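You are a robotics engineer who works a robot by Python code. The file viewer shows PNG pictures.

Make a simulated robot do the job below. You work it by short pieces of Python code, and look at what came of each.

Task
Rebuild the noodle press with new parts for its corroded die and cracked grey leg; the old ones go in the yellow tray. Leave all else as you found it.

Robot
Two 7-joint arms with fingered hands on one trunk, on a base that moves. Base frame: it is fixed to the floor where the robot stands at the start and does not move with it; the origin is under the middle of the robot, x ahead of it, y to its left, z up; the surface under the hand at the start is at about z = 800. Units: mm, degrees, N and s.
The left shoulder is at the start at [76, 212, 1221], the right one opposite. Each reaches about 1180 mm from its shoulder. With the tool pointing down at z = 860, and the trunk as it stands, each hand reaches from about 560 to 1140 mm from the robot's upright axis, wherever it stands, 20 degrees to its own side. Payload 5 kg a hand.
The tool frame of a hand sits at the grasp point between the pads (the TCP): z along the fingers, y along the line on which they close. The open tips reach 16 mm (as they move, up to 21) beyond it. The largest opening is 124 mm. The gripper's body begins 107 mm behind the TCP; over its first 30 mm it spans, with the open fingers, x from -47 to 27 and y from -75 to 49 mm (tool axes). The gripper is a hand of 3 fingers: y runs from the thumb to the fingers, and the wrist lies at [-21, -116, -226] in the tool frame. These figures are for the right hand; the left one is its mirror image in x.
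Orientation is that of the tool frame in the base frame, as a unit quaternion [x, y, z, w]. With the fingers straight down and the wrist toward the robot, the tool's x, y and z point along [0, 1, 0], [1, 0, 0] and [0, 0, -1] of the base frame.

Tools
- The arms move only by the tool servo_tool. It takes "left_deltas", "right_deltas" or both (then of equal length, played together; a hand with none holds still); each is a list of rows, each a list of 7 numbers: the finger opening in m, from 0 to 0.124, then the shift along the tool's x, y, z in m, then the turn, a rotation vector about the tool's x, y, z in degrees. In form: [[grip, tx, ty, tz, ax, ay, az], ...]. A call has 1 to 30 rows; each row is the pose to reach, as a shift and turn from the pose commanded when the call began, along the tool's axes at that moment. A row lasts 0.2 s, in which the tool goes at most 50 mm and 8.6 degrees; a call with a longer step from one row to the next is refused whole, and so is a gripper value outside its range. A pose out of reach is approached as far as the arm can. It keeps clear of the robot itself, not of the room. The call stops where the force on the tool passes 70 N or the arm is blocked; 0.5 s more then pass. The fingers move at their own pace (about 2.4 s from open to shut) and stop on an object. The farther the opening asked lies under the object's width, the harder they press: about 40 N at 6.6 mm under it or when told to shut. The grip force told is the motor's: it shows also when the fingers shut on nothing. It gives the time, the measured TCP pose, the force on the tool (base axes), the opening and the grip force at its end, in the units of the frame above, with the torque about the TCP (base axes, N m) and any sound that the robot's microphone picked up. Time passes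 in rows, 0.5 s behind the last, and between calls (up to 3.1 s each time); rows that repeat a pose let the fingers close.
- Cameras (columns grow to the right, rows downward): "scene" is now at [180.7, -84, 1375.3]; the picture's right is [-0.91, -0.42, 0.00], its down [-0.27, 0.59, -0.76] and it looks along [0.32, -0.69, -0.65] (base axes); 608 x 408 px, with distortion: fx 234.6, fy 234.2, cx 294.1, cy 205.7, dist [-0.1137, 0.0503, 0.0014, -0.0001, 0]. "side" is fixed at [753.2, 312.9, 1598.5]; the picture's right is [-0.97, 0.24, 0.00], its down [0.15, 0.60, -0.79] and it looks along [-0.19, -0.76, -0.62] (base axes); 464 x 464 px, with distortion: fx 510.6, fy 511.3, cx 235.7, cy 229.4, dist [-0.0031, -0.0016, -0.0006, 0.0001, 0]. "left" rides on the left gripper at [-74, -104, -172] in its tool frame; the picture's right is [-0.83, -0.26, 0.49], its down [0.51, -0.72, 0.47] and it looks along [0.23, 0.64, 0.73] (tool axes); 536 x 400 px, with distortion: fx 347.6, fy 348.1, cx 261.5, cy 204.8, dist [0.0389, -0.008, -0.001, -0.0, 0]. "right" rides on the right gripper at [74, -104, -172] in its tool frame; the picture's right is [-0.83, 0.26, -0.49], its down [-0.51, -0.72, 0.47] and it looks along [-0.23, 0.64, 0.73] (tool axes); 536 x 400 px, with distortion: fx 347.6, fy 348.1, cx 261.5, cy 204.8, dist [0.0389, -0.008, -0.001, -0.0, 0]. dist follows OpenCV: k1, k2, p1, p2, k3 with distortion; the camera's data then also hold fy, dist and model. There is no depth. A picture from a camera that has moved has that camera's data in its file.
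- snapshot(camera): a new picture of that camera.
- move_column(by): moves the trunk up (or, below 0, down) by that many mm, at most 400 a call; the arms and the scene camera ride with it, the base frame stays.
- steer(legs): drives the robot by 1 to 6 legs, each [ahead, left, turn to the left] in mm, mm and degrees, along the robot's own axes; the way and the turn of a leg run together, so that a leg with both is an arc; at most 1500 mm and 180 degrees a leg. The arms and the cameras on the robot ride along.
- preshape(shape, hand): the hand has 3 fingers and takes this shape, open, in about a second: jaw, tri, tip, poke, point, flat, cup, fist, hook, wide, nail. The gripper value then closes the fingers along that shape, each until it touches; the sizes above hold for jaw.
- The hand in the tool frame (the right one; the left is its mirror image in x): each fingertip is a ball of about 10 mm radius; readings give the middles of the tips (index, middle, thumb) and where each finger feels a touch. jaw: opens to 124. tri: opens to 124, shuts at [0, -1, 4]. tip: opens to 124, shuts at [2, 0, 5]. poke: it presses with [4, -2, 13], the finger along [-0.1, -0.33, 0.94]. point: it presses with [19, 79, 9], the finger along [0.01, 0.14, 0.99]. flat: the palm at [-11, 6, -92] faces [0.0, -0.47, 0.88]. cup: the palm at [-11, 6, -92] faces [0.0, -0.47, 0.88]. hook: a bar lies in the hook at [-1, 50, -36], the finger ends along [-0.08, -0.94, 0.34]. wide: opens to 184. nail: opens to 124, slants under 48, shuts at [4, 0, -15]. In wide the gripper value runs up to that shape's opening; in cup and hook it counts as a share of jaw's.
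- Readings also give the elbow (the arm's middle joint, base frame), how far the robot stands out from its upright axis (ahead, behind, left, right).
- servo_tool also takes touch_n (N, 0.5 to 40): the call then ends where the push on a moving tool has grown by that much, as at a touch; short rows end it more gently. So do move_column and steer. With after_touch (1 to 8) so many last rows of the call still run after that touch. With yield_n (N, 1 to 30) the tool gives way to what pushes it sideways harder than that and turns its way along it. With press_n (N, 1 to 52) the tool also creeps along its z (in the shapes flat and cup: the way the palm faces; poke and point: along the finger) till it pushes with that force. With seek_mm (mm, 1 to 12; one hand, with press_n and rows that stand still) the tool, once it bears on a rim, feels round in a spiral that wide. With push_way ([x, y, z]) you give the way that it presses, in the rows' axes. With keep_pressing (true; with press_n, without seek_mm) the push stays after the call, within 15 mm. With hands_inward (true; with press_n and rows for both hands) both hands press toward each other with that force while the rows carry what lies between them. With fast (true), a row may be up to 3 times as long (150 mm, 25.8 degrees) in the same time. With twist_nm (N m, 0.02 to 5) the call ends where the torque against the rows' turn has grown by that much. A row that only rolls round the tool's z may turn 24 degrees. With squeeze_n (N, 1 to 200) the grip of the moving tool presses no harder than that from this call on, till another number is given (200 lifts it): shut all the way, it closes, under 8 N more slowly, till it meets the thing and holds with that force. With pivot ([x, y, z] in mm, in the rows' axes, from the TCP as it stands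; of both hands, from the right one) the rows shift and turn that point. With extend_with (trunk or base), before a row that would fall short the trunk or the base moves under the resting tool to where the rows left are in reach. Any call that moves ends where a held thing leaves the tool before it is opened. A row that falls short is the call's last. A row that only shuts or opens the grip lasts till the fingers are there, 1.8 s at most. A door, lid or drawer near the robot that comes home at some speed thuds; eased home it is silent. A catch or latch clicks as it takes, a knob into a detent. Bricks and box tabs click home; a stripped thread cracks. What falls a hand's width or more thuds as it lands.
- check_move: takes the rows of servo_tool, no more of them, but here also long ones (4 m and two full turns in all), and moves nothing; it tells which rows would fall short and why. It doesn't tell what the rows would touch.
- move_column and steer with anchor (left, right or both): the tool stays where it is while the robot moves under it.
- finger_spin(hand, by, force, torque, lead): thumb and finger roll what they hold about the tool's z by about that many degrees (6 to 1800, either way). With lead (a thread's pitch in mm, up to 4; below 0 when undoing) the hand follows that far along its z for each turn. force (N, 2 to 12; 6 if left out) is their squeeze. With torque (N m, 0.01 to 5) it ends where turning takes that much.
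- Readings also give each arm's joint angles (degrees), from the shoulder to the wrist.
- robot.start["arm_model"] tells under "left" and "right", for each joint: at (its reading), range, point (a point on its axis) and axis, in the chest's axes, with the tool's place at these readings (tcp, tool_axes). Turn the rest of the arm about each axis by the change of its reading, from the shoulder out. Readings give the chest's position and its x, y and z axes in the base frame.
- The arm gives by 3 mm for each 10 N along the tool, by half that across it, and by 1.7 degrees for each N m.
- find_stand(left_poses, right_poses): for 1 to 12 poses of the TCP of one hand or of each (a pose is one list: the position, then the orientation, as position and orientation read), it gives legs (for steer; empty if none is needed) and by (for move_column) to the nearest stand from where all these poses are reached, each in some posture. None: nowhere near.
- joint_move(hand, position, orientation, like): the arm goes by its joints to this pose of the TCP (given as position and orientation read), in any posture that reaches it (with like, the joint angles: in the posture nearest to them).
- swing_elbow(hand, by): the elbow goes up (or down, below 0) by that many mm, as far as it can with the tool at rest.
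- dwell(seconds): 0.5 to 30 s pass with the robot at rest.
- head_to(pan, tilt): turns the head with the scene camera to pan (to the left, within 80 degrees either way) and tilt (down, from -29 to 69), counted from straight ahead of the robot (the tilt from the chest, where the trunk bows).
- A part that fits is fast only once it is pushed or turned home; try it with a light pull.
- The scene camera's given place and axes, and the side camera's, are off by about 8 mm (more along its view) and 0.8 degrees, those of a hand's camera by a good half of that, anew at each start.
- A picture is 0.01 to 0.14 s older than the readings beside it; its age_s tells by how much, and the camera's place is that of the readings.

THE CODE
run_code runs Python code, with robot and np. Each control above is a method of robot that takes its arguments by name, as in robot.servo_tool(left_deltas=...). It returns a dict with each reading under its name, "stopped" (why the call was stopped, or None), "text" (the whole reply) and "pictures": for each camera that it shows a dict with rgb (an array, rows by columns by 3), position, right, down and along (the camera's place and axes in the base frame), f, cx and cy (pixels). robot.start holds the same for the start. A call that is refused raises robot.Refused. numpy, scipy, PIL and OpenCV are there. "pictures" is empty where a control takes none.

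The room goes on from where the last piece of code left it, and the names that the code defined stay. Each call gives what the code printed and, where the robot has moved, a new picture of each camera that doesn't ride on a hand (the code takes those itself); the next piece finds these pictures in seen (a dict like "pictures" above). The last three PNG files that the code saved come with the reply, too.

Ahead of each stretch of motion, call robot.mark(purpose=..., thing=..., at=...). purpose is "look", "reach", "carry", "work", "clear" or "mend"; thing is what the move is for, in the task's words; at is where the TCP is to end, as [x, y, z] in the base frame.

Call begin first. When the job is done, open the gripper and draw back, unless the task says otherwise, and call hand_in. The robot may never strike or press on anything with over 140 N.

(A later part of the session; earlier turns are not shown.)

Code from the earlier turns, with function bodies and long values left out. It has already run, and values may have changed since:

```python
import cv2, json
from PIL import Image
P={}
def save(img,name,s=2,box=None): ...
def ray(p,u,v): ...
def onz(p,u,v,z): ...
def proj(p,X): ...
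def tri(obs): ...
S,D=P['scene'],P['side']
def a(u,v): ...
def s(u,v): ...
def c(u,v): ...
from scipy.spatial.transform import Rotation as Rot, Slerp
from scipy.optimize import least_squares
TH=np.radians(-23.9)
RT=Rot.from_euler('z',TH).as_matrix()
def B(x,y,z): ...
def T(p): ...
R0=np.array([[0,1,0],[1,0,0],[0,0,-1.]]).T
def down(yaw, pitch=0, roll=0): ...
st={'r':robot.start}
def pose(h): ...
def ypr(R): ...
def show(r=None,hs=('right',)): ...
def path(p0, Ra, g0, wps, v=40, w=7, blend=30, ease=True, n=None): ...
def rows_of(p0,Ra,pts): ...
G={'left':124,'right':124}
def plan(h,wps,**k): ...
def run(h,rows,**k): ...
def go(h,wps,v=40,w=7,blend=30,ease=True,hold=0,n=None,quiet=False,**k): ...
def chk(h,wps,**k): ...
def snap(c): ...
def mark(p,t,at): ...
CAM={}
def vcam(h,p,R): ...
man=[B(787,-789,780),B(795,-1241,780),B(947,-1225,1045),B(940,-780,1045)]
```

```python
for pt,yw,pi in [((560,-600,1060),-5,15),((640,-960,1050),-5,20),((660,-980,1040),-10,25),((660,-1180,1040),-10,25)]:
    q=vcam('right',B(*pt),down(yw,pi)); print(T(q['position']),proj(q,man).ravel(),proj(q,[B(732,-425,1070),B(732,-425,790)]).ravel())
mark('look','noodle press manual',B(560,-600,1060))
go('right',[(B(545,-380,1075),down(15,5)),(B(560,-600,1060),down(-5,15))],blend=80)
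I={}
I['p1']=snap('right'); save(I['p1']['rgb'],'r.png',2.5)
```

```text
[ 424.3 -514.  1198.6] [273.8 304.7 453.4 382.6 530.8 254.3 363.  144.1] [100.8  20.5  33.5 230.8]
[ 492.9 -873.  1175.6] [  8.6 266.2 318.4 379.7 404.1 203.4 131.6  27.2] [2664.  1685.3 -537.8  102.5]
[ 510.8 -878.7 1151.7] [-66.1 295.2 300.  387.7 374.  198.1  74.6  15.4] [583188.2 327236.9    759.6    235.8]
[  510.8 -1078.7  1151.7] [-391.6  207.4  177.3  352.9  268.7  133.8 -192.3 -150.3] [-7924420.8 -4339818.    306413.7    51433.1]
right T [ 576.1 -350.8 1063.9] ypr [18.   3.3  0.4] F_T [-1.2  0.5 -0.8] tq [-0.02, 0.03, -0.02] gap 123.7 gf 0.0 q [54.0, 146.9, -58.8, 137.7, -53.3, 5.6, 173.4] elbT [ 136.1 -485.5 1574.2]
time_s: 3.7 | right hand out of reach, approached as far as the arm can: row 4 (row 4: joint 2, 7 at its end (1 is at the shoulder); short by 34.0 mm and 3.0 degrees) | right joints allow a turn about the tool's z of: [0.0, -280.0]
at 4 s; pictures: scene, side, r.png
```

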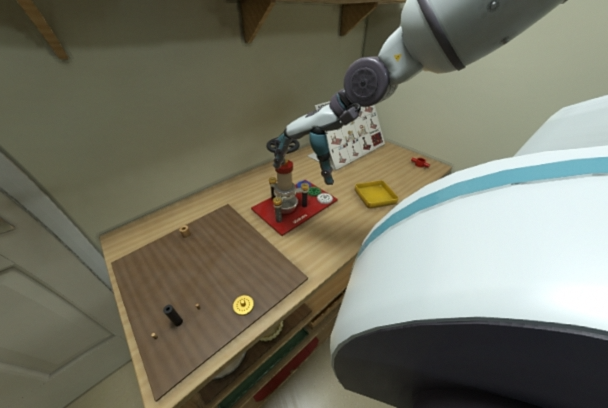

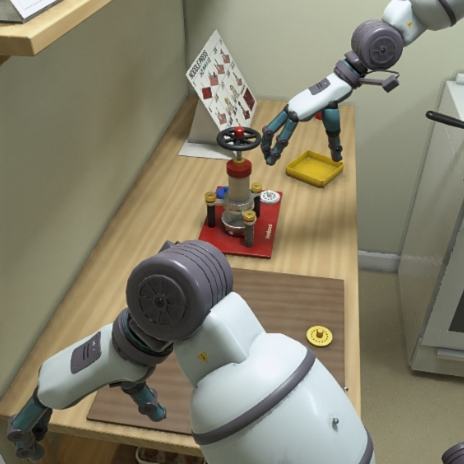

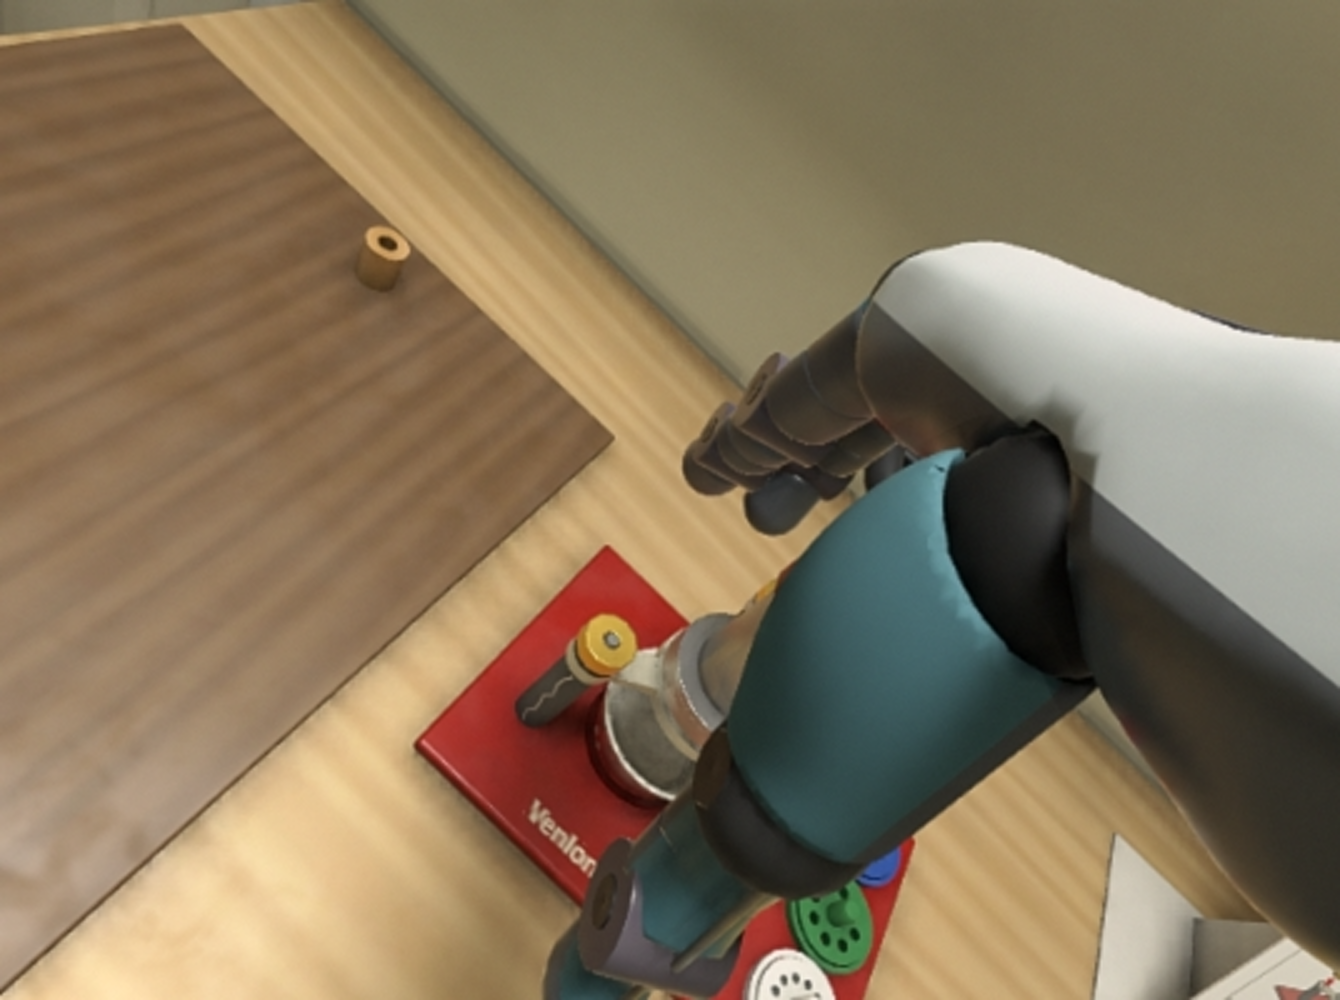

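```python
AM=robot.start['arm_model']
def chest(r=None):
    r=r or st['r']; return np.array(r['chest position'],float),np.array(r['chest axes'],float).T
def fk(h,q,ch=None,full=False):
    m=AM[h];cp,cR=ch or chest()
    R=np.eye(3);t=np.zeros(3);pts=[]
    for i in range(7):
        a=np.array(m['axis'][i]);a=a/np.linalg.norm(a);p=np.array(m['point'][i])
        pts.append(R@p+t)
        Ri=cv2.Rodrigues(a*np.radians(q[i]-m['at'][i]))[0]
        t=R@(p-Ri@p)+t;R=R@Ri
    p=cp+cR@(R@np.array(m['tcp'])+t);Ro=cR@R@np.array(m['tool_axes']).T
    if full: return p,Ro,[cp+cR@x for x in pts]
    return p,Ro
def ik(h,p,R,q0,ch=None,wq=0.02,margin=3):
    lo,hi=np.array(AM[h]['range']).T
    q0=np.clip(q0,lo+margin+.01,hi-margin-.01)
    def f(q):
        a,b=fk(h,q,ch); E=b.T@R
        return np.r_[a-p,4*np.degrees(cv2.Rodrigues(E)[0].ravel()),wq*(q-q0)]
    s=least_squares(f,q0,bounds=(lo+margin,hi-margin),max_nfev=60)
    return s.x,np.linalg.norm(s.fun[:6])
for h in('left','right'):
    p,R,pts=fk(h,st['r'][h+'_joint angles'],full=True);print(p,pose(h)[0],pts[3],st['r'][h+'_elbow'])
rng=np.random.default_rng(0)
def sols(h,p,R,ch=None,n=14):
    lo,hi=np.array(AM[h]['range']).T;out=[]
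    for i in range(n):
        q,e=ik(h,p,R,lo+(hi-lo)*rng.uniform(.15,.85,7),ch)
        if e<2: out.append(q)
    return out
for pt,yw,pi in [((560,-600,1060),-5,15),((660,-1000,1040),-10,25)]:
    print(pt)
    for q in sols('right',B(*pt),down(yw,pi)): print(q,T(fk('right',q,full=True)[2][3]))
print(st['r']['text'])
```

```text
[ 830.   -56.5 1028.7] [ 829.1  -57.3 1028.5] [497.9 253.9 996.8] [498.6, 252.6, 996.5]
[ 383.1 -555.  1063. ] [ 384.6 -554.1 1063.9] [ -72.6 -497.8 1574.7] [-72.3, -499.0, 1574.2]
(560, -600, 1060)
[ -54.1   36.5   93.2  123.1  -99.6   48.1 -169. ] [ -48.5 -595.  1175.7]
[ 145.8   27.2   88.8  123.   -60.8  -96.6 -125.3] [ 588.  -244.3 1407.5]
[  16.    36.2   86.3  123.  -124.1  104.   169. ] [ 209.7 -478.4  863.1]
[  27.5   35.5   85.5  123.1 -130.7  112.   162.6] [ 274.7 -444.8  851.2]
[ -4.8  37.   88.2 123.   65.2 -88.4  -2.2] [ 101.9 -531.8  918.2]
[ -54.3   36.5   93.2  123.1  -99.5   47.9 -169. ] [ -48.7 -595.  1176.8]
[ 115.3  144.   -85.9  123.   -96.6   39.  -167.2] [ -54.1 -593.9 1243.5]
[  24.6   35.7   85.6  123.    51.1 -110.   -15.7] [ 258.1 -453.5  852.9]
[115.8 144.  -86.  123.   83.2 -39.4  12.7] [ -54.2 -594.  1240.4]
[  16.    36.2   86.3  123.1 -124.1  104.1  169. ] [ 209.7 -478.4  863.1]
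[167.   27.2  90.9 123.  110.2  78.2  46.4] [ 504.5 -280.9 1525.3]
(660, -1000, 1040)
[ 35.1  67.8 100.4  44.5  37.9 -80.5 -60.4] [ 348.5 -575.3 1071.9]
[152.6  72.5  88.1  44.5 124.8  74.8  82.5] [ 425.8 -552.9 1281.8]
[-63.   65.2  85.3  44.5 -33.8  42.4 118. ] [ 182.2 -641.3 1221.7]
[ 87.6 113.4 -98.9  44.5  11.6  39.9  98.7] [ 212.  -632.4 1296. ]
[ 13.7  66.4  98.4  44.5  58.  -73.7 -54.1] [ 295.3 -594.8 1067.4]
[ 92.1  71.4  98.4  44.5 -10.9 -85.4 -81. ] [ 437.8 -544.9 1161.9]
[ 87.   71.1  98.9  44.5  -6.8 -85.7 -79.2] [ 434.  -546.  1151.4]
[  1.1  65.7  96.7  44.5  70.1 -68.7 -51.6] [ 264.1 -606.7 1076. ]
[ 43.8  68.4 100.7  44.5  30.1 -82.4 -63.4] [ 368.  -568.3 1079.6]
[ 98.   71.6  97.6  44.5 -15.5 -85.  -82.9] [ 441.3 -544.  1174. ]
[167.   72.3  85.5  44.5 114.5  70.7  80.1] [ 409.  -559.8 1304.9]
[-63.   65.2  85.3  44.5 -33.8  42.4 118.1] [ 182.3 -641.3 1221.7]
[  41.4   68.2  100.7   44.5 -147.8   82.   117.5] [ 362.9 -570.1 1077.2]
time_s: 3.7
left_position: [829.1, -57.3, 1028.5]
left_orientation: [0.708, 0.707, 0.001, 0.0]
left_wrist_force: [0.2, 0.8, 0.4]
left_wrist_torque: [0.01, 0.01, 0.0]
left_finger_gap: 123.6
left_grasp_force: 0.1
left_shape: jaw
left_fingertips: [[-9.2, 70.5, 3.8], [16.3, 70.7, 4.2], [0.3, -72.8, 1.7]]
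left_joint angles: [87.6, 7.8, -41.5, 93.0, 20.6, -104.1, 43.1]
left_elbow: [498.6, 252.6, 996.5]
right_position: [384.6, -554.1, 1063.9]
right_orientation: [0.742, 0.67, 0.022, 0.019]
right_wrist_force: [-0.9, 1.0, -0.8]
right_wrist_torque: [-0.02, 0.03, -0.02]
right_finger_gap: 123.7
right_grasp_force: 0.0
right_shape: jaw
right_fingertips: [[9.3, 70.5, 4.2], [-15.3, 71.8, 4.9], [0.7, -72.3, 2.3]]
right_joint angles: [54.0, 146.9, -58.8, 137.7, -53.3, 5.6, 173.4]
right_elbow: [-72.3, -499.0, 1574.2]
right hand out of reach, approached as far as the arm can: row 4 (row 4: joint 2, 7 at its end (1 is at the shoulder); short by 34.0 mm and 3.0 degrees)
right joints allow a turn about the tool's z of: [0.0, -280.0]
trunk travel left (down, up): [-416.0, 147.0]
robot x, y, heading: [3.8, -1.8, -0.2]
stands out: [926.0, 265.0, 337.0, 644.0]
chest position: [57.6, 0.8, 1229.3]
chest axes: [[0.8778, 0.0, -0.4791], [-0.0001, 1.0, -0.0001], [0.4791, 0.0001, 0.8778]]
head pan, tilt: [-65.1, 40.6]
at 4 s; pictures: none, as the robot has not moved
```

```python
def ik_el(h,p,R,q0,elb,ch=None,we=0.02):
    def f(q):
        a,b,pts=fk(h,q,ch,True); E=b.T@R
        return np.r_[a-p,4*np.degrees(cv2.Rodrigues(E)[0].ravel()),we*(pts[3][2]-elb),0.002*(q-q0)]
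    s=least_squares(f,q0,max_nfev=80); return s.x
q=np.array(st['r']['right_joint angles']);p,R=fk('right',q)
for z in np.arange(1560,1050,-40):
    q=ik_el('right',p,R,q,z); print(z,q,T(fk('right',q,full=True)[2][3]))
def chk2(h,wps,**k):
    rows=plan(h,wps,**k); r=robot.check_move(**{h+'_deltas':[[float(x) for x in q] for q in rows]}); print(len(rows),r['text'].split('right fingertips')[0].split('left fingertips')[0].strip()); return r
chk2('right',[(B(600,-600,1130),down(-5,15)),(B(660,-1000,1040),down(-10,25))])
print(robot.find_stand(right_poses=[list(B(*pt))+list(Rot.from_matrix(down(0)).as_quat()) for pt in [(732,-425,1200),(732,-425,860),(510,-100,800),(570,60,830),(553,-766,810),(850,-70,900)]])['text'])
```

```text
1560 [ 56.9 145.5 -59.  137.7 -66.6   8.2 185.9] [ 126.1 -499.2 1560.2]
1520 [ 64.4 141.9 -60.1 137.7 -79.3  15.4 196.7] [ 106.  -533.4 1520.1]
1480 [ 71.5 138.8 -61.5 137.7 -84.1  22.  199.7] [  91.7 -560.5 1480. ]
1440 [ 78.5 136.1 -63.4 137.7 -87.   28.2 200.8] [  81.7 -582.3 1440. ]
1400 [ 85.5 133.8 -65.7 137.7 -89.   34.1 201.2] [  75.2 -599.9 1400. ]
1360 [ 92.7 131.7 -68.4 137.7 -90.7  39.7 201.2] [  71.9 -613.7 1360. ]
1320 [100.1 130.  -71.4 137.7 -92.1  45.2 201. ] [  71.3 -624.1 1320. ]
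1280 [107.7 128.5 -74.9 137.7 -93.5  50.6 200.6] [  73.3 -631.4 1280. ]
1240 [115.7 127.3 -78.7 137.7 -94.7  56.  200.2] [  77.9 -635.5 1240. ]
1200 [124.  126.5 -82.9 137.7 -96.   61.4 199.6] [  85.  -636.7 1200. ]
1160 [132.6 126.1 -87.4 137.7 -97.3  66.8 198.9] [  94.7 -634.6 1160. ]
1120 [141.6 126.1 -92.  137.7 -98.6  72.4 198. ] [ 107.1 -629.2 1120. ]
1080 [ 150.8  126.5  -96.8  137.7 -100.1   78.1  197.1] [ 122.6 -620.2 1080. ]
19 every row is in reach
legs: []
by: 100.0
at 4 s; pictures: scene, side
```

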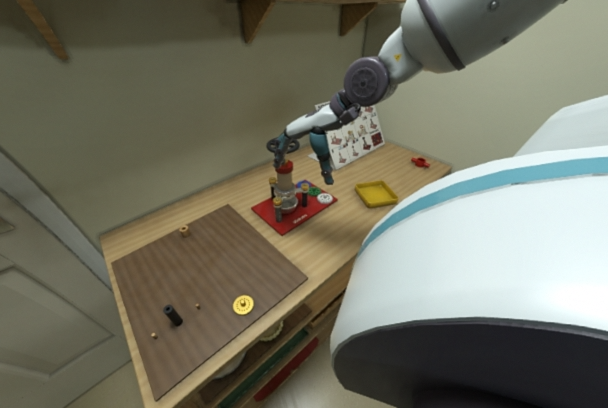

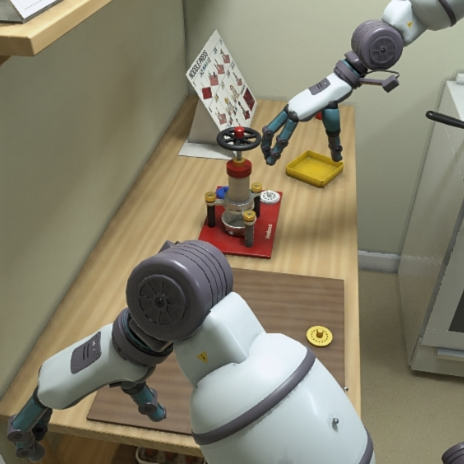

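```python
def safe_go(h,wps,**k):
    pk={a:k[a] for a in('v','w','blend','ease','n') if a in k}
    rows=plan(h,wps,**pk); r=robot.check_move(**{h+'_deltas':[[float(x) for x in q] for q in rows]})
    if 'every row is in reach' not in r['text']:
        raise RuntimeError(r['text'])
    return go(h,wps,**k)
mark('look','noodle press manual',B(640,-960,1050))
safe_go('right',[(B(595,-450,1120),down(8,8)),(B(600,-600,1130),down(-5,15))],blend=60)
I['p2']=snap('right'); save(I['p2']['rgb'],'r.png',2.5)
safe_go('right',[(B(640,-960,1050),down(-5,20))])
I['m1']=snap('right'); save(I['m1']['rgb'],'m.png',2.5)
```

```text
Traceback (most recent call last):
  File "code8", line 9, in <module>
    safe_go('right',[(B(595,-450,1120),down(8,8)),(B(600,-600,1130),down(-5,15))],blend=60)
    ~~~~~~~^^^^^^^^^^^^^^^^^^^^^^^^^^^^^^^^^^^^^^^^^^^^^^^^^^^^^^^^^^^^^^^^^^^^^^^^^^^^^^^^
  File "code8", line 6, in safe_go
    raise RuntimeError(r['text'])
RuntimeError: right hand would fall short: row 3, 4, 5, 6 (row 3: joint 2, 7 at its end (1 is at the shoulder); short by 10.0 mm and 2.0 degrees; another posture of the arm reaches the last pose; with extend_with the robot looks for a place from which the rows are in reach)
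right fingertips at the last pose, as now bent (base frame): [[371.0, -818.0, 1141.0], [359.0, -840.0, 1140.0], [245.0, -759.0, 1105.0]]
at 4 s; pictures: scene, side
```

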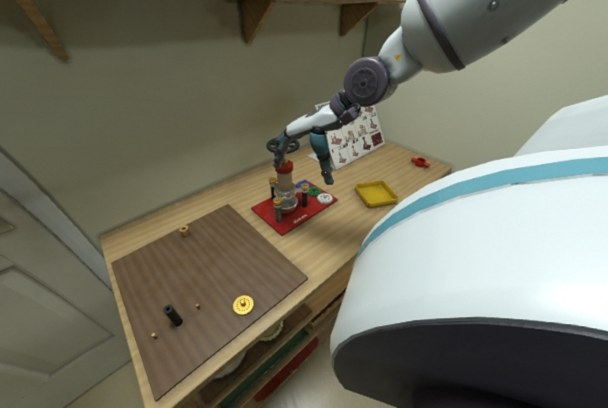

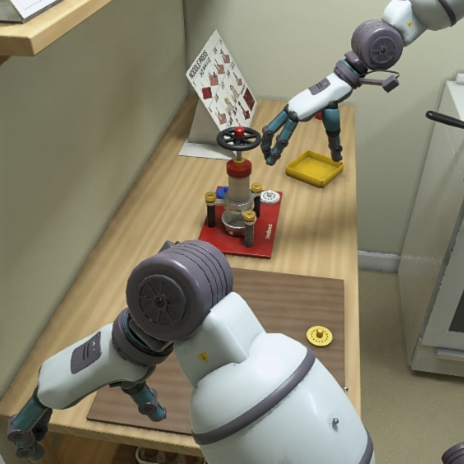

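```python
for wp in [[(B(600,-600,1130),down(-5,15))],[(B(620,-420,1140),down(8,8)),(B(630,-620,1140),down(-10,15))],[(B(610,-420,1120),down(5,3)),(B(630,-620,1120),down(-10,5))],[(B(610,-420,1120),down(3,8)),(B(620,-620,1120),down(-15,10))]]:
    chk2('right',wp)
```

```text
8 every row is in reach
10 right hand would fall short: row 2, 3, 4, 5, 6, 7 (row 2: joint 2, 7 at its end (1 is at the shoulder); short by 11.0 mm and 2.0 degrees; another posture of the arm reaches the last pose; with extend_with the robot looks for a place from which the rows are in reach)
9 right hand would fall short: row 2, 3, 4, 5 (row 2: joint 2, 7 at its end (1 is at the shoulder); short by 38.0 mm and 6.0 degrees; another posture of the arm reaches the last pose; with extend_with the robot looks for a place from which the rows are in reach)
9 right hand would fall short: row 1, 2, 3, 4, 5, 6, 7, 8, 9 (row 1: joint 2, 7 at its end (1 is at the shoulder); short by 10.0 mm and 2.0 degrees; another posture of the arm reaches the last pose; with extend_with the robot looks for a place from which the rows are in reach)
at 4 s; pictures: scene, side
```

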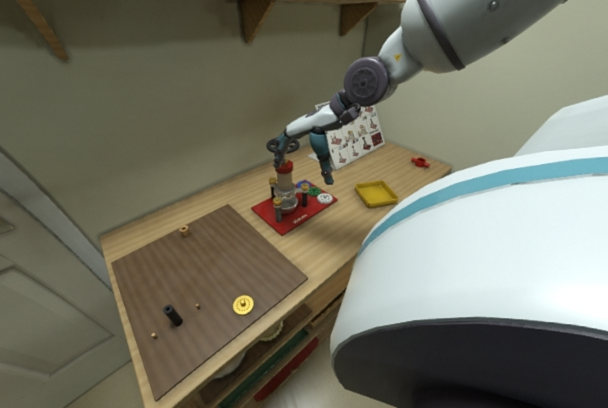

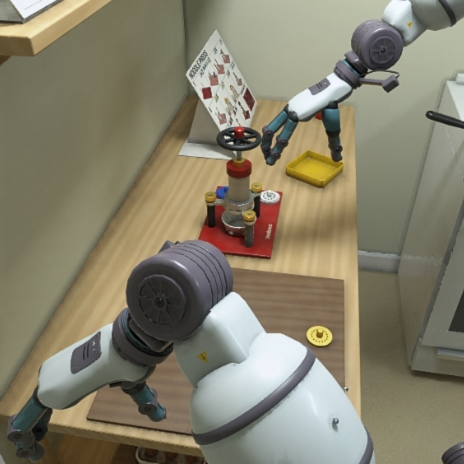

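```python
mark('look','noodle press manual',B(640,-960,1050))
safe_go('right',[(B(600,-600,1130),down(-5,15))])
I['p2']=snap('right'); save(I['p2']['rgb'],'r.png',2.5)
safe_go('right',[(B(640,-960,1050),down(-5,20))])
I['m1']=snap('right'); save(I['m1']['rgb'],'m.png',2.5)
```

```text
right T [ 600.9 -601.7 1127.4] ypr [-4.9 15.2  0.4] F_T [ 0.4 -0.  -0.1] tq [0.03, 0.01, 0.0] gap 123.7 gf 0.1 q [73.1, 146.8, -74.8, 118.4, -53.1, 10.9, 171.8] elbT [  35.4 -536.8 1501.3]
time_s: 6.4 | right joints allow a turn about the tool's z of: [0.0, -350.0]
right T [ 637.6 -958.1 1049.1] ypr [-5.  20.   0.2] F_T [-0.2 -0.2 -0.2] tq [-0.02, 0.03, 0.02] gap 123.7 gf 0.1 q [109.7, 119.2, -91.5, 53.5, -34.6, 44.8, 120.9] elbT [ 146.9 -644.9 1250.7]
time_s: 8.9 | right joints allow a turn about the tool's z of: [80.0, -30.0]
at 9 s; pictures: scene, side, r.png, m.png
```

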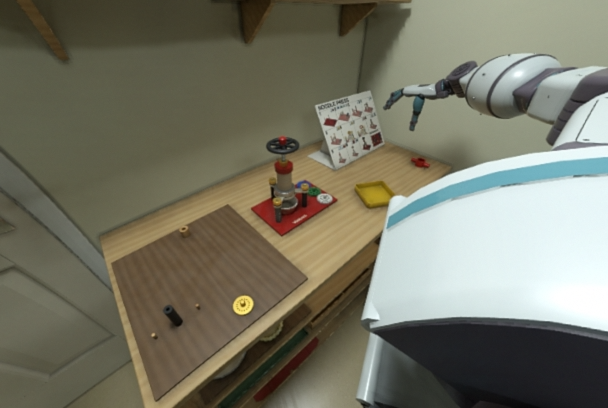

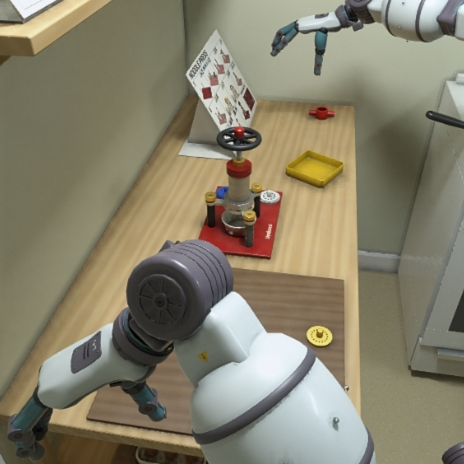

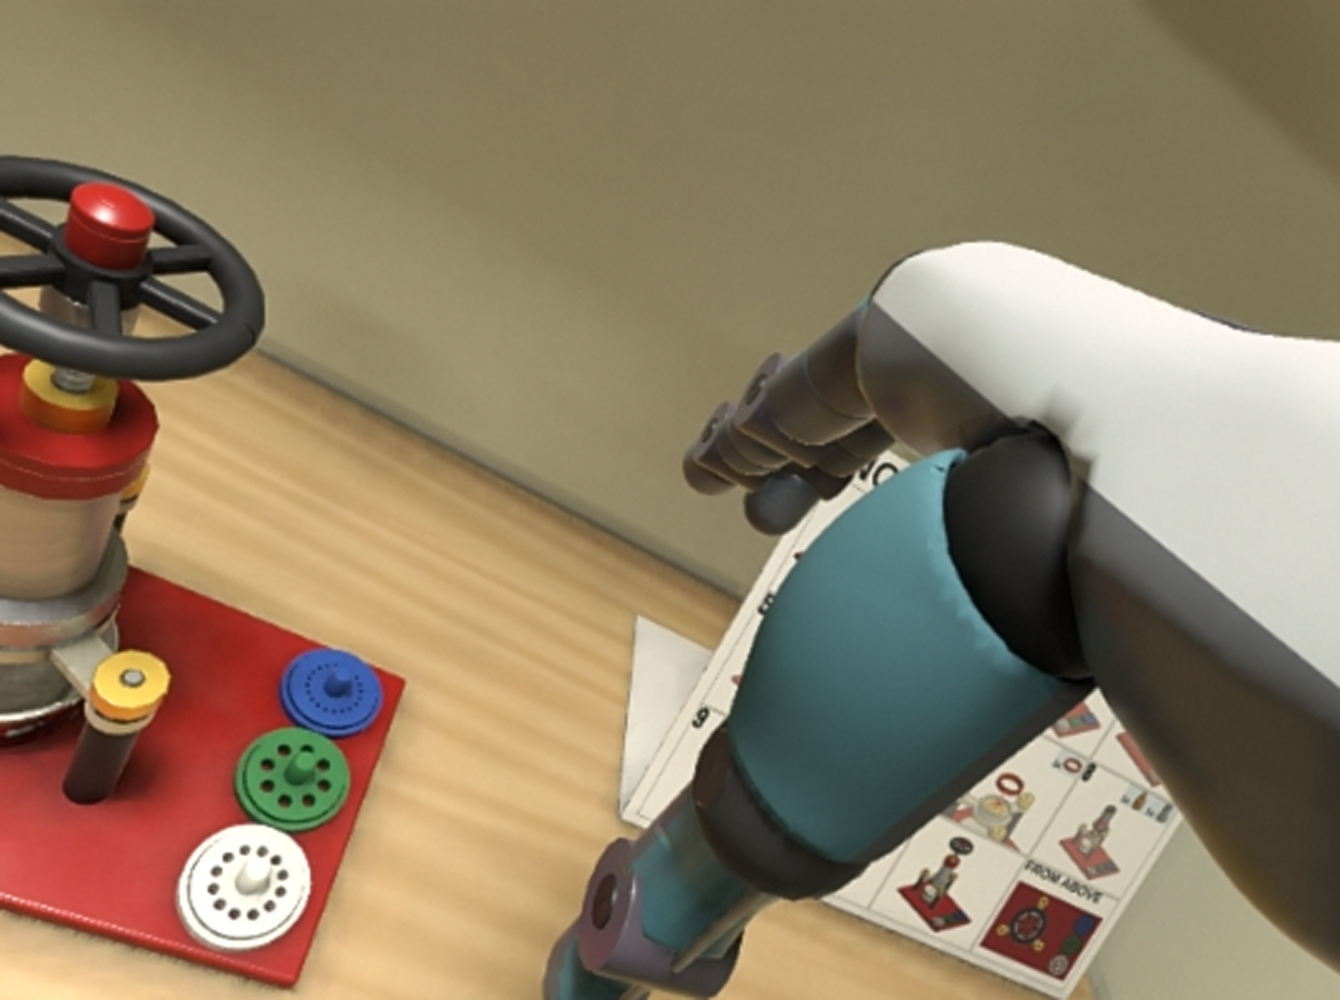

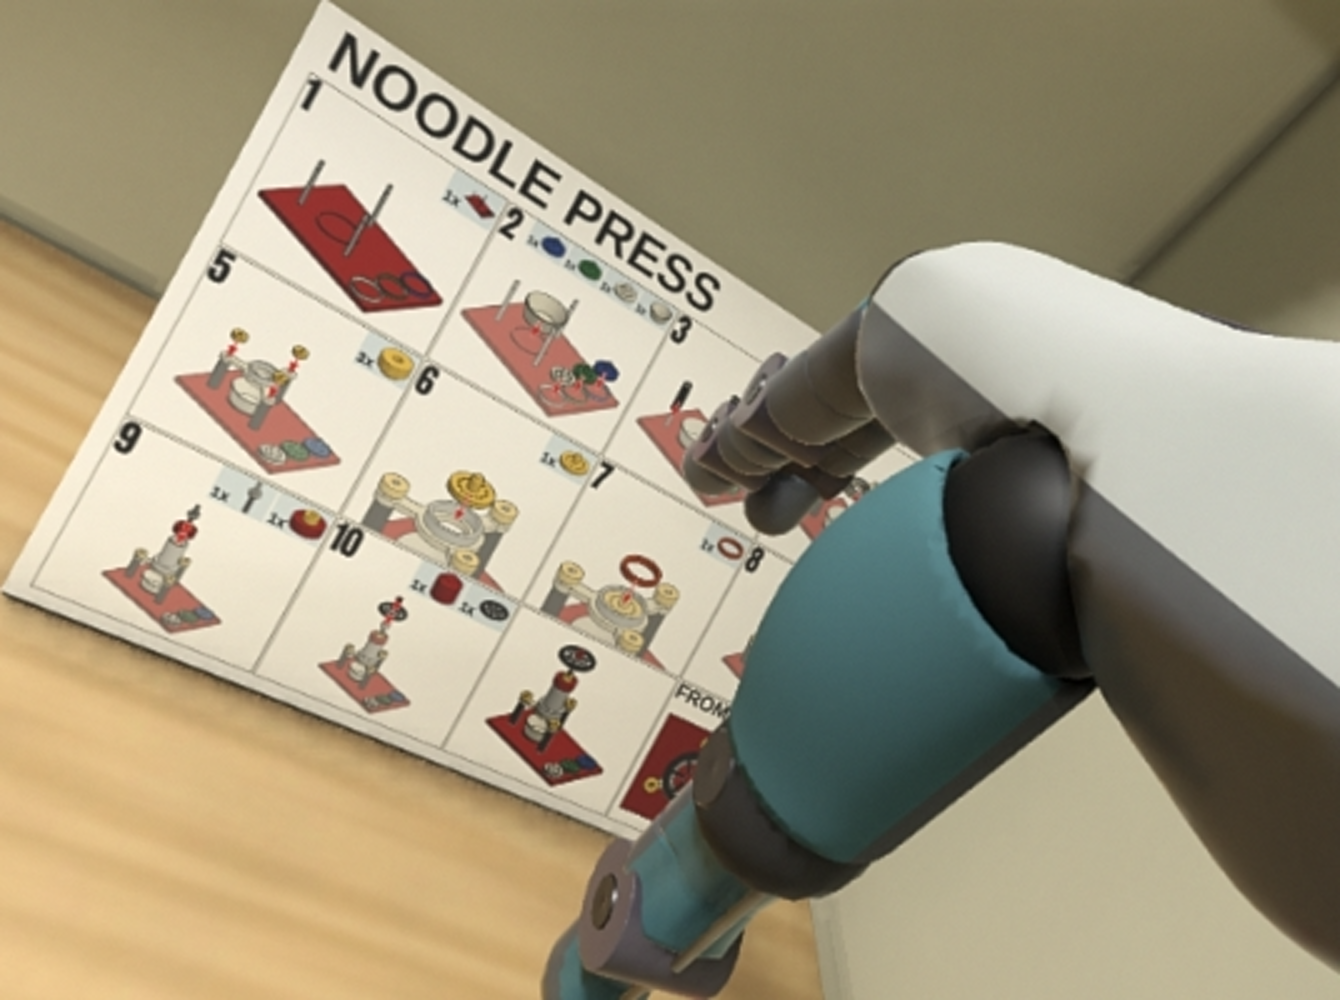

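```python
m=I['m1']
def px(u,v,s=2.5,box=(0,0)): return (box[0]+(u+.5)/s-.5,box[1]+(v+.5)/s-.5)
BL,r1=tri([(m,*px(3,591)),(I['p2'],*px(621,816))]); print(T(BL),r1)
TL,r1=tri([(m,*px(325,0)),(D,186.3,74.5)]); print(T(TL),r1)
BR,r1=tri([(S,384.7,143.5),(I['p2'],*px(1063,998)),(D,256.7,103)]); print(T(BR),r1)
def manual_pt(a,b): return BL+(BR-BL)*a+(TL-BL)*b
for pt,yw,pi in [((730,-1090,1000),-25,20),((730,-1060,990),-35,25),((720,-1050,980),-30,30),((700,-1080,980),-25,25)]:
    q=vcam('right',B(*pt),down(yw,pi)); print(T(q['position']),proj(q,[manual_pt(.5,.3),manual_pt(1,.3),manual_pt(1,.88),manual_pt(.5,.88)]).ravel())
    chk2('right',[(B(*pt),down(yw,pi))])
```

```text
[ 797.8 -764.1  805.8] [2.2, 2.2]
[ 940.6 -761.2 1059.9] [7.2, 7.2]
[  797.5 -1205.5   788.4] [14.0, 16.2, 7.5]
[ 621.5 -957.9 1125.6] [ 33.9 243.6 250.8 281.3 300.2 144.5  96.8  35. ]
6 right hand would fall short: row 4, 5, 6 (row 4: the arm is stretched; short by 14.0 mm and 1.0 degrees; no clear posture reaches the last pose from here; it does with the base 0.0 mm ahead and -100.0 to the left; with extend_with the robot looks for a place from which the rows are in reach)
[ 637.6 -905.1 1101.7] [ 42.9 264.4 248.4 275.  284.6 139.3  94.1  41.2]
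6 every row is in reach
[ 606.5 -899.2 1077. ] [ 66.1 254.2 258.6 286.2 294.5 154.7 127.1  53.7]
6 every row is in reach
[ 582.1 -943.5 1091.7] [ 50.4 215.5 252.1 265.7 296.2 134.2 114.7  21.4]
6 right hand would fall short: row 6 (row 6: the arm is stretched; short by 9.0 mm and 1.0 degrees; the last pose is in reach with the trunk moved by -50.0 mm; with extend_with the robot looks for a place from which the rows are in reach)
at 9 s; pictures: scene, side
```

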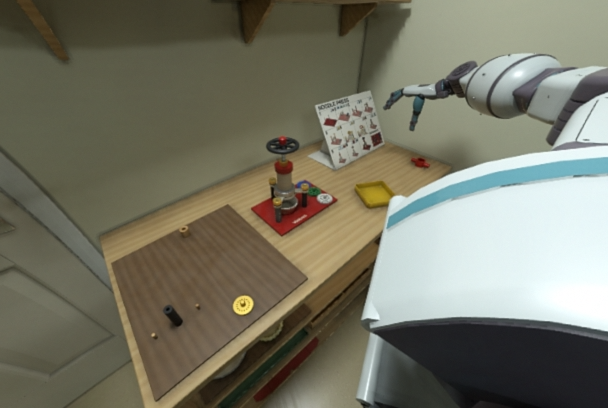

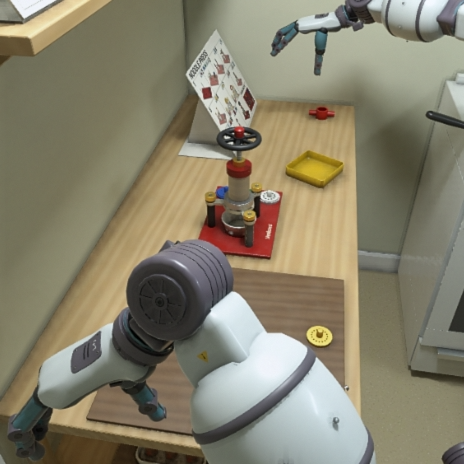

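```python
mark('look','noodle press manual',B(730,-1055,975))
go('right',[(B(730,-1055,975),down(-36,24))])
def avg(c,n=4):
    ps=[snap(c) for i in range(n)]; p=dict(ps[-1]); p['rgb']=np.mean([x['rgb'] for x in ps],0).round().astype(np.uint8); return p
I['m2']=avg('right')
def rect(p,a0,a1,b0,b1,s,name):
    W=int((a1-a0)*440*s);H=int((b1-b0)*290*s)
    aa,bb=np.meshgrid(np.linspace(a0,a1,W),np.linspace(b1,b0,H))
    X=BL+aa.reshape(-1,1)*(BR2-BL)+bb.reshape(-1,1)*(TL-BL)
    uv=fproj(p,X).astype(np.float32).reshape(H,W,2)
    Image.fromarray(cv2.remap(p['rgb'],uv[...,0],uv[...,1],cv2.INTER_LANCZOS4)).save(name)
def fproj(p,X):
    X=np.atleast_2d(X)-p['position'];z=X@p['along'];x=X@p['right']/z;y=X@p['down']/z
    k1,k2,p1,p2,k3=p['dist'];r2=x*x+y*y;f=1+k1*r2+k2*r2*r2
    return np.stack([p['f']*(x*f+2*p1*x*y+p2*(r2+2*x*x))+p['cx'],p['fy']*(y*f+p1*(r2+2*y*y)+2*p2*x*y)+p['cy']],1)
BR2=BL+B(0,-440,0)
rect(I['m2'],.42,1.05,-.02,.95,5,'m.png')
rect(I['m1'],-.02,.7,-.02,.95,4.5,'m1.png')
```

```text
right T [  730.8 -1056.8   974.7] ypr [-35.9  24.2  -0.3] F_T [-0.3  0.5  0.7] tq [-0.03, 0.01, -0.01] gap 123.7 gf 0.1 q [101.2, 102.5, -105.0, 36.9, -29.0, 16.2, 143.4] elbT [ 283.4 -621.9 1235.6]
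time_s: 10.7 | right joints allow a turn about the tool's z of: [0.0, -10.0]
at 11 s; pictures: scene, side, m.png, m1.png
```

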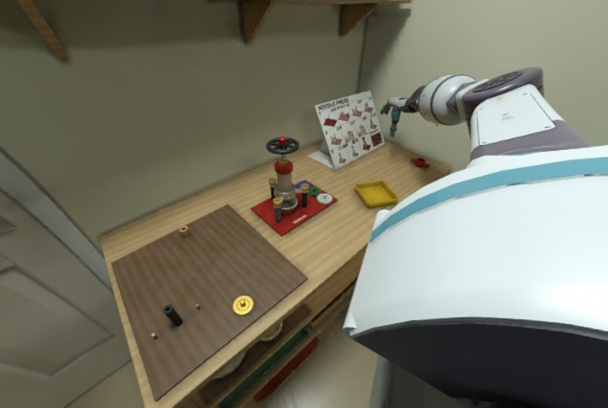

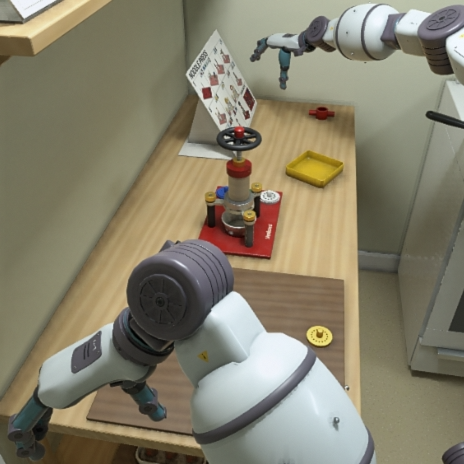

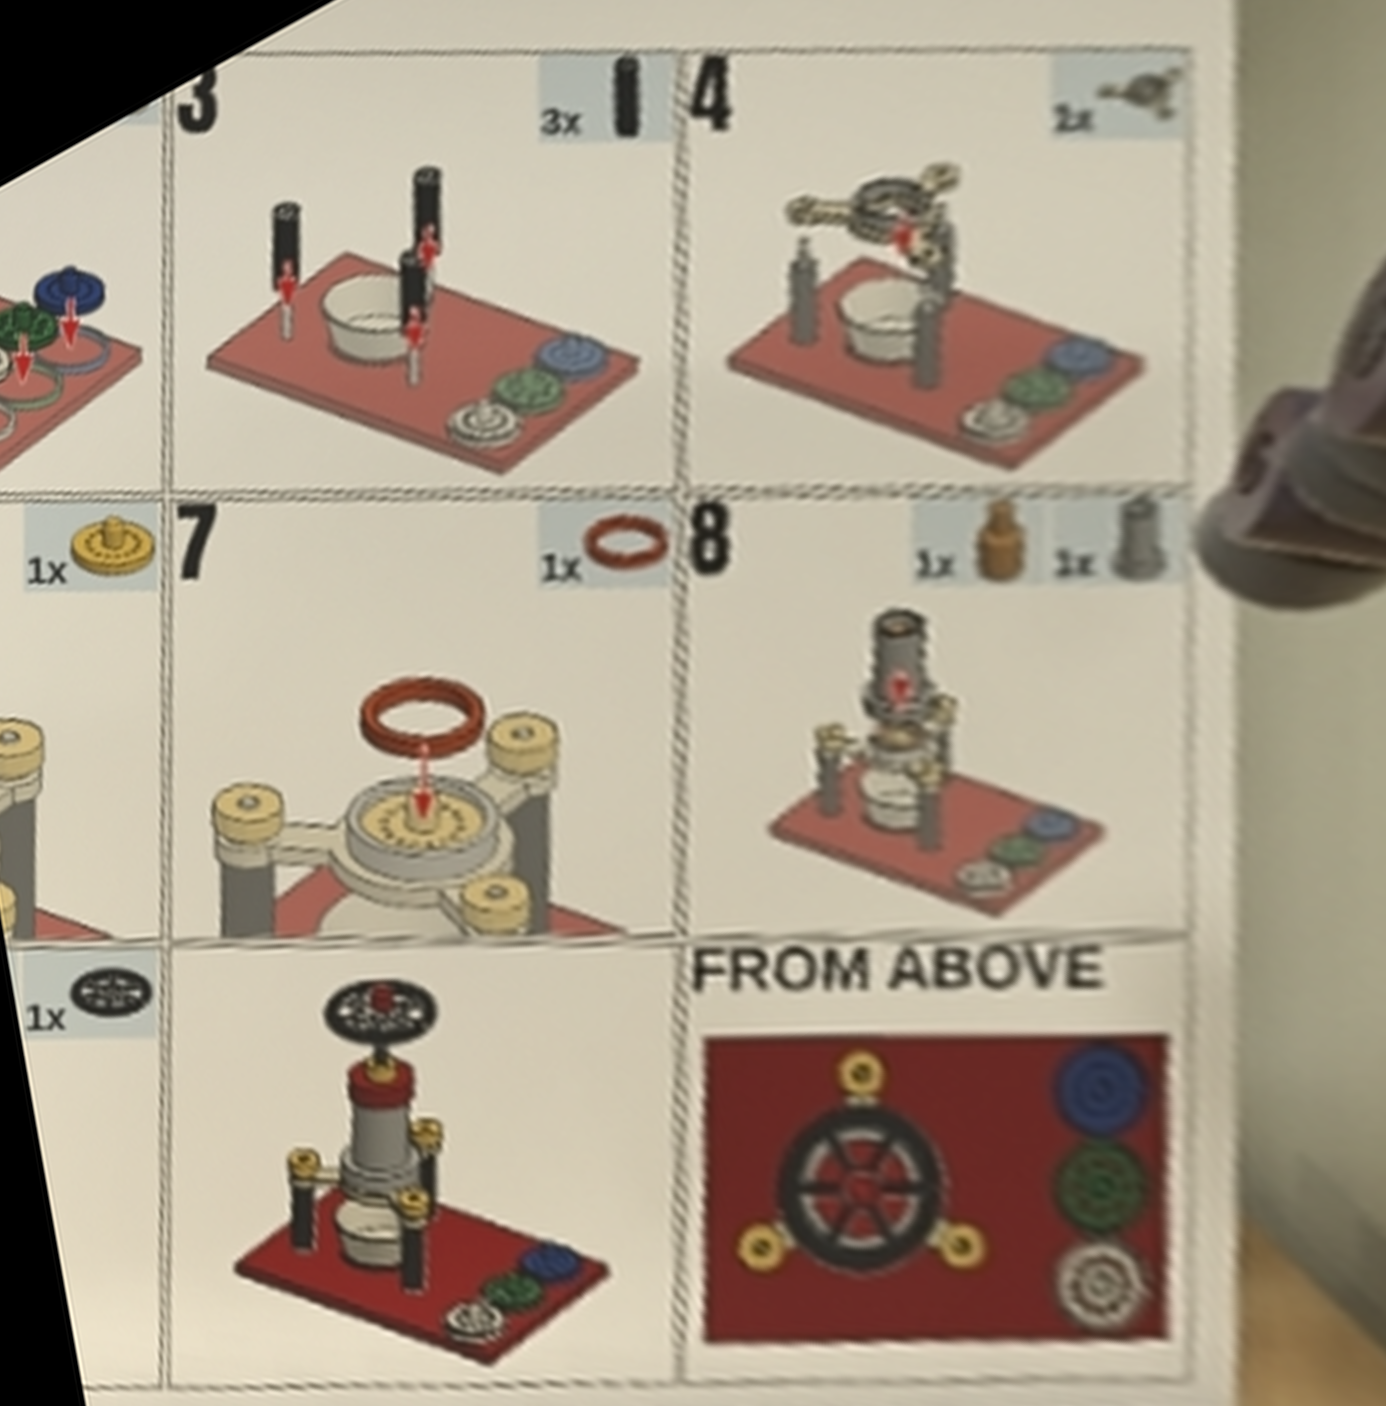

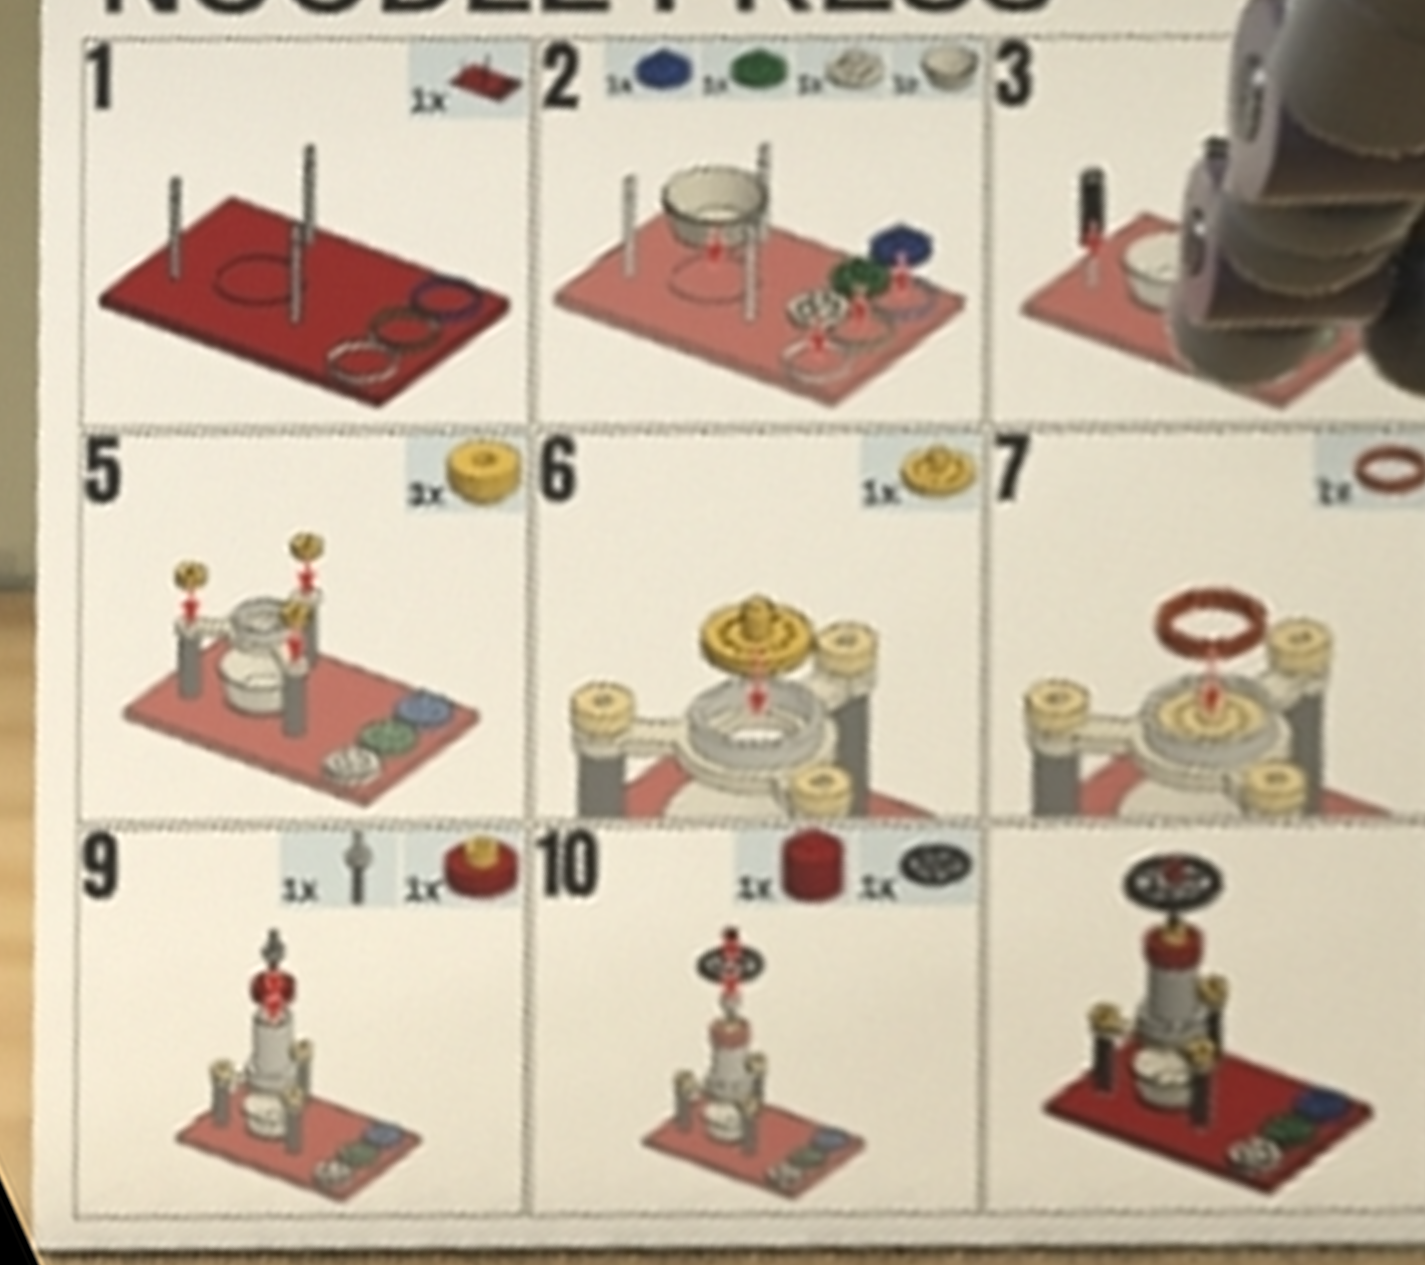

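```python
def chest_at(x,y,hd,up):
    cp,cR=chest(robot.start); r0=robot.start['robot x, y, heading']
    Rz=Rot.from_euler('z',hd-23.9-r0[2],degrees=True).as_matrix()
    return B(x,y,0)+Rz@(cp-np.array([r0[0],r0[1],0]))+[0,0,up],Rz@cR
def side(h,yaw,tilt):
    # approach direction yaw (table axes), tilted down by tilt; camera on top
    z=np.array([np.cos(np.radians(yaw))*np.cos(np.radians(tilt)),np.sin(np.radians(yaw))*np.cos(np.radians(tilt)),-np.sin(np.radians(tilt))])
    up=np.array([0,0,1.])-z*z[2];up/=np.linalg.norm(up)
    x=up if h=='right' else -up
    return RT@np.stack([x,np.cross(z,x),z],1)
def best(h,p,R,ch,q0):
    q,e=ik(h,p,R,np.array(q0,float),ch,wq=0.01,margin=5); return q.round(),round(e,1),T(fk(h,q,ch,True)[2][3]).round()
qr=[100,50,-80,100,70,-70,0];ql=[100,40,-70,90,60,-70,10]
print('pan handle',T(onz(D,428,114,950)),T(onz(D,428,114,1000)))
for stn in [(-30,-170,-8,100),(-40,-200,0,100)]:
    ch=chest_at(*stn);print(stn)
    for n,h,p,R in [('nut','right',(732,-425,880),down(0)),('nut-60','right',(732,-425,880),down(-60)),('nut+60','right',(732,-425,880),down(60)),('knob','right',(732,-425,1100),down(0)),('die','right',(510,-97,800),down(20)),('leg','right',(570,60,840),down(30)),('tray','right',(553,-766,820),down(-20)),
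        ('Lside','left',(732,-425,935),side('left',-70,25)),('Lside mat','left',(740,-120,850),side('left',-70,25)),('Ltop','left',(732,-425,880),down(-45)),('Ldie','left',(510,-97,800),down(-20)),('Lleg','left',(570,60,840),down(-10))]:
        print(' ',n,*best(h,B(*p),R,ch,qr if h=='right' else ql))
save(I['p2']['rgb'],'r.png',5,(0,50,180,400))
```

```text
pan handle [ 250.4 -844.5  950. ] [ 274.4 -733.8 1000. ]
(-30, -170, -8, 100)
  nut [ 85.  44. -70. 101.  38. -64.  51.] 0.0 [ 280. -734. 1125.]
  nut-60 [  86.   31.  -70.   94.   27. -104.  104.] 0.0 [ 345. -651. 1098.]
  nut+60 [ 88.  43. -69.  85.  89. -56. -37.] 0.0 [ 296. -730. 1142.]
  knob [104.  47. -71. 107.  55. -77.  50.] 0.0 [ 309. -756. 1245.]
  die [ 69.  23. -80. 117.  14. -79.  58.] 0.0 [ 290. -581.  981.]
  leg [ 79.   5. -82. 100.  23. -75.  52.] 0.0 [ 382. -446. 1020.]
  tray [ 78.  78. -78. 105.  38. -42.  64.] 0.0 [  54. -858. 1239.]
  Lside [ 44.   1. -29. 101.  -4. -44.  87.] 0.0 [224.  -0. 867.]
  Lside mat [ 33.  30. -19. 103.  29. -26.  76.] 0.0 [170. 253. 906.]
  Ltop [ 99.  18. -88.  85.  49. -53.  39.] 0.0 [ 519.   86. 1163.]
  Ldie [ 60.  56. -69. 130.  15. -68.  65.] 0.0 [ 285.  385. 1076.]
  Lleg [ 70.  74. -73. 128.  25. -56.  69.] 0.0 [ 245.  463. 1203.]
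(-40, -200, 0, 100)
  nut [ 83.  51. -69. 104.  37. -65.  57.] 0.0 [ 305. -760. 1141.]
  nut-60 [  83.   37.  -66.   97.   27. -107.  107.] 0.0 [ 366. -670. 1096.]
  nut+60 [ 87.  52. -70.  89.  90. -51. -32.] 0.0 [ 316. -762. 1162.]
  knob [104.  55. -71. 110.  55. -78.  55.] 0.0 [ 331. -778. 1255.]
  die [ 69.  27. -78. 117.  13. -81.  63.] 0.0 [ 327. -591.  989.]
  leg [ 80.  10. -81. 100.  23. -76.  57.] 0.0 [ 411. -453. 1030.]
  tray [ 82.  86. -88. 109.  32. -40.  76.] 0.0 [  88. -884. 1282.]
  Lside [ 49.   1. -38.  97.  -0. -43.  89.] 0.0 [223.   5. 881.]
  Lside mat [ 39.  23. -21.  98.  41. -30.  58.] 0.0 [144. 194. 890.]
  Ltop [102.  11. -93.  80.  55. -49.  34.] 0.0 [ 486.   70. 1180.]
  Ldie [ 63.  51. -69. 126.  19. -66.  56.] 0.0 [ 225.  365. 1057.]
  Lleg [ 70.  66. -69. 122.  30. -56.  57.] 0.0 [ 187.  438. 1159.]
at 11 s; pictures: r.png
```

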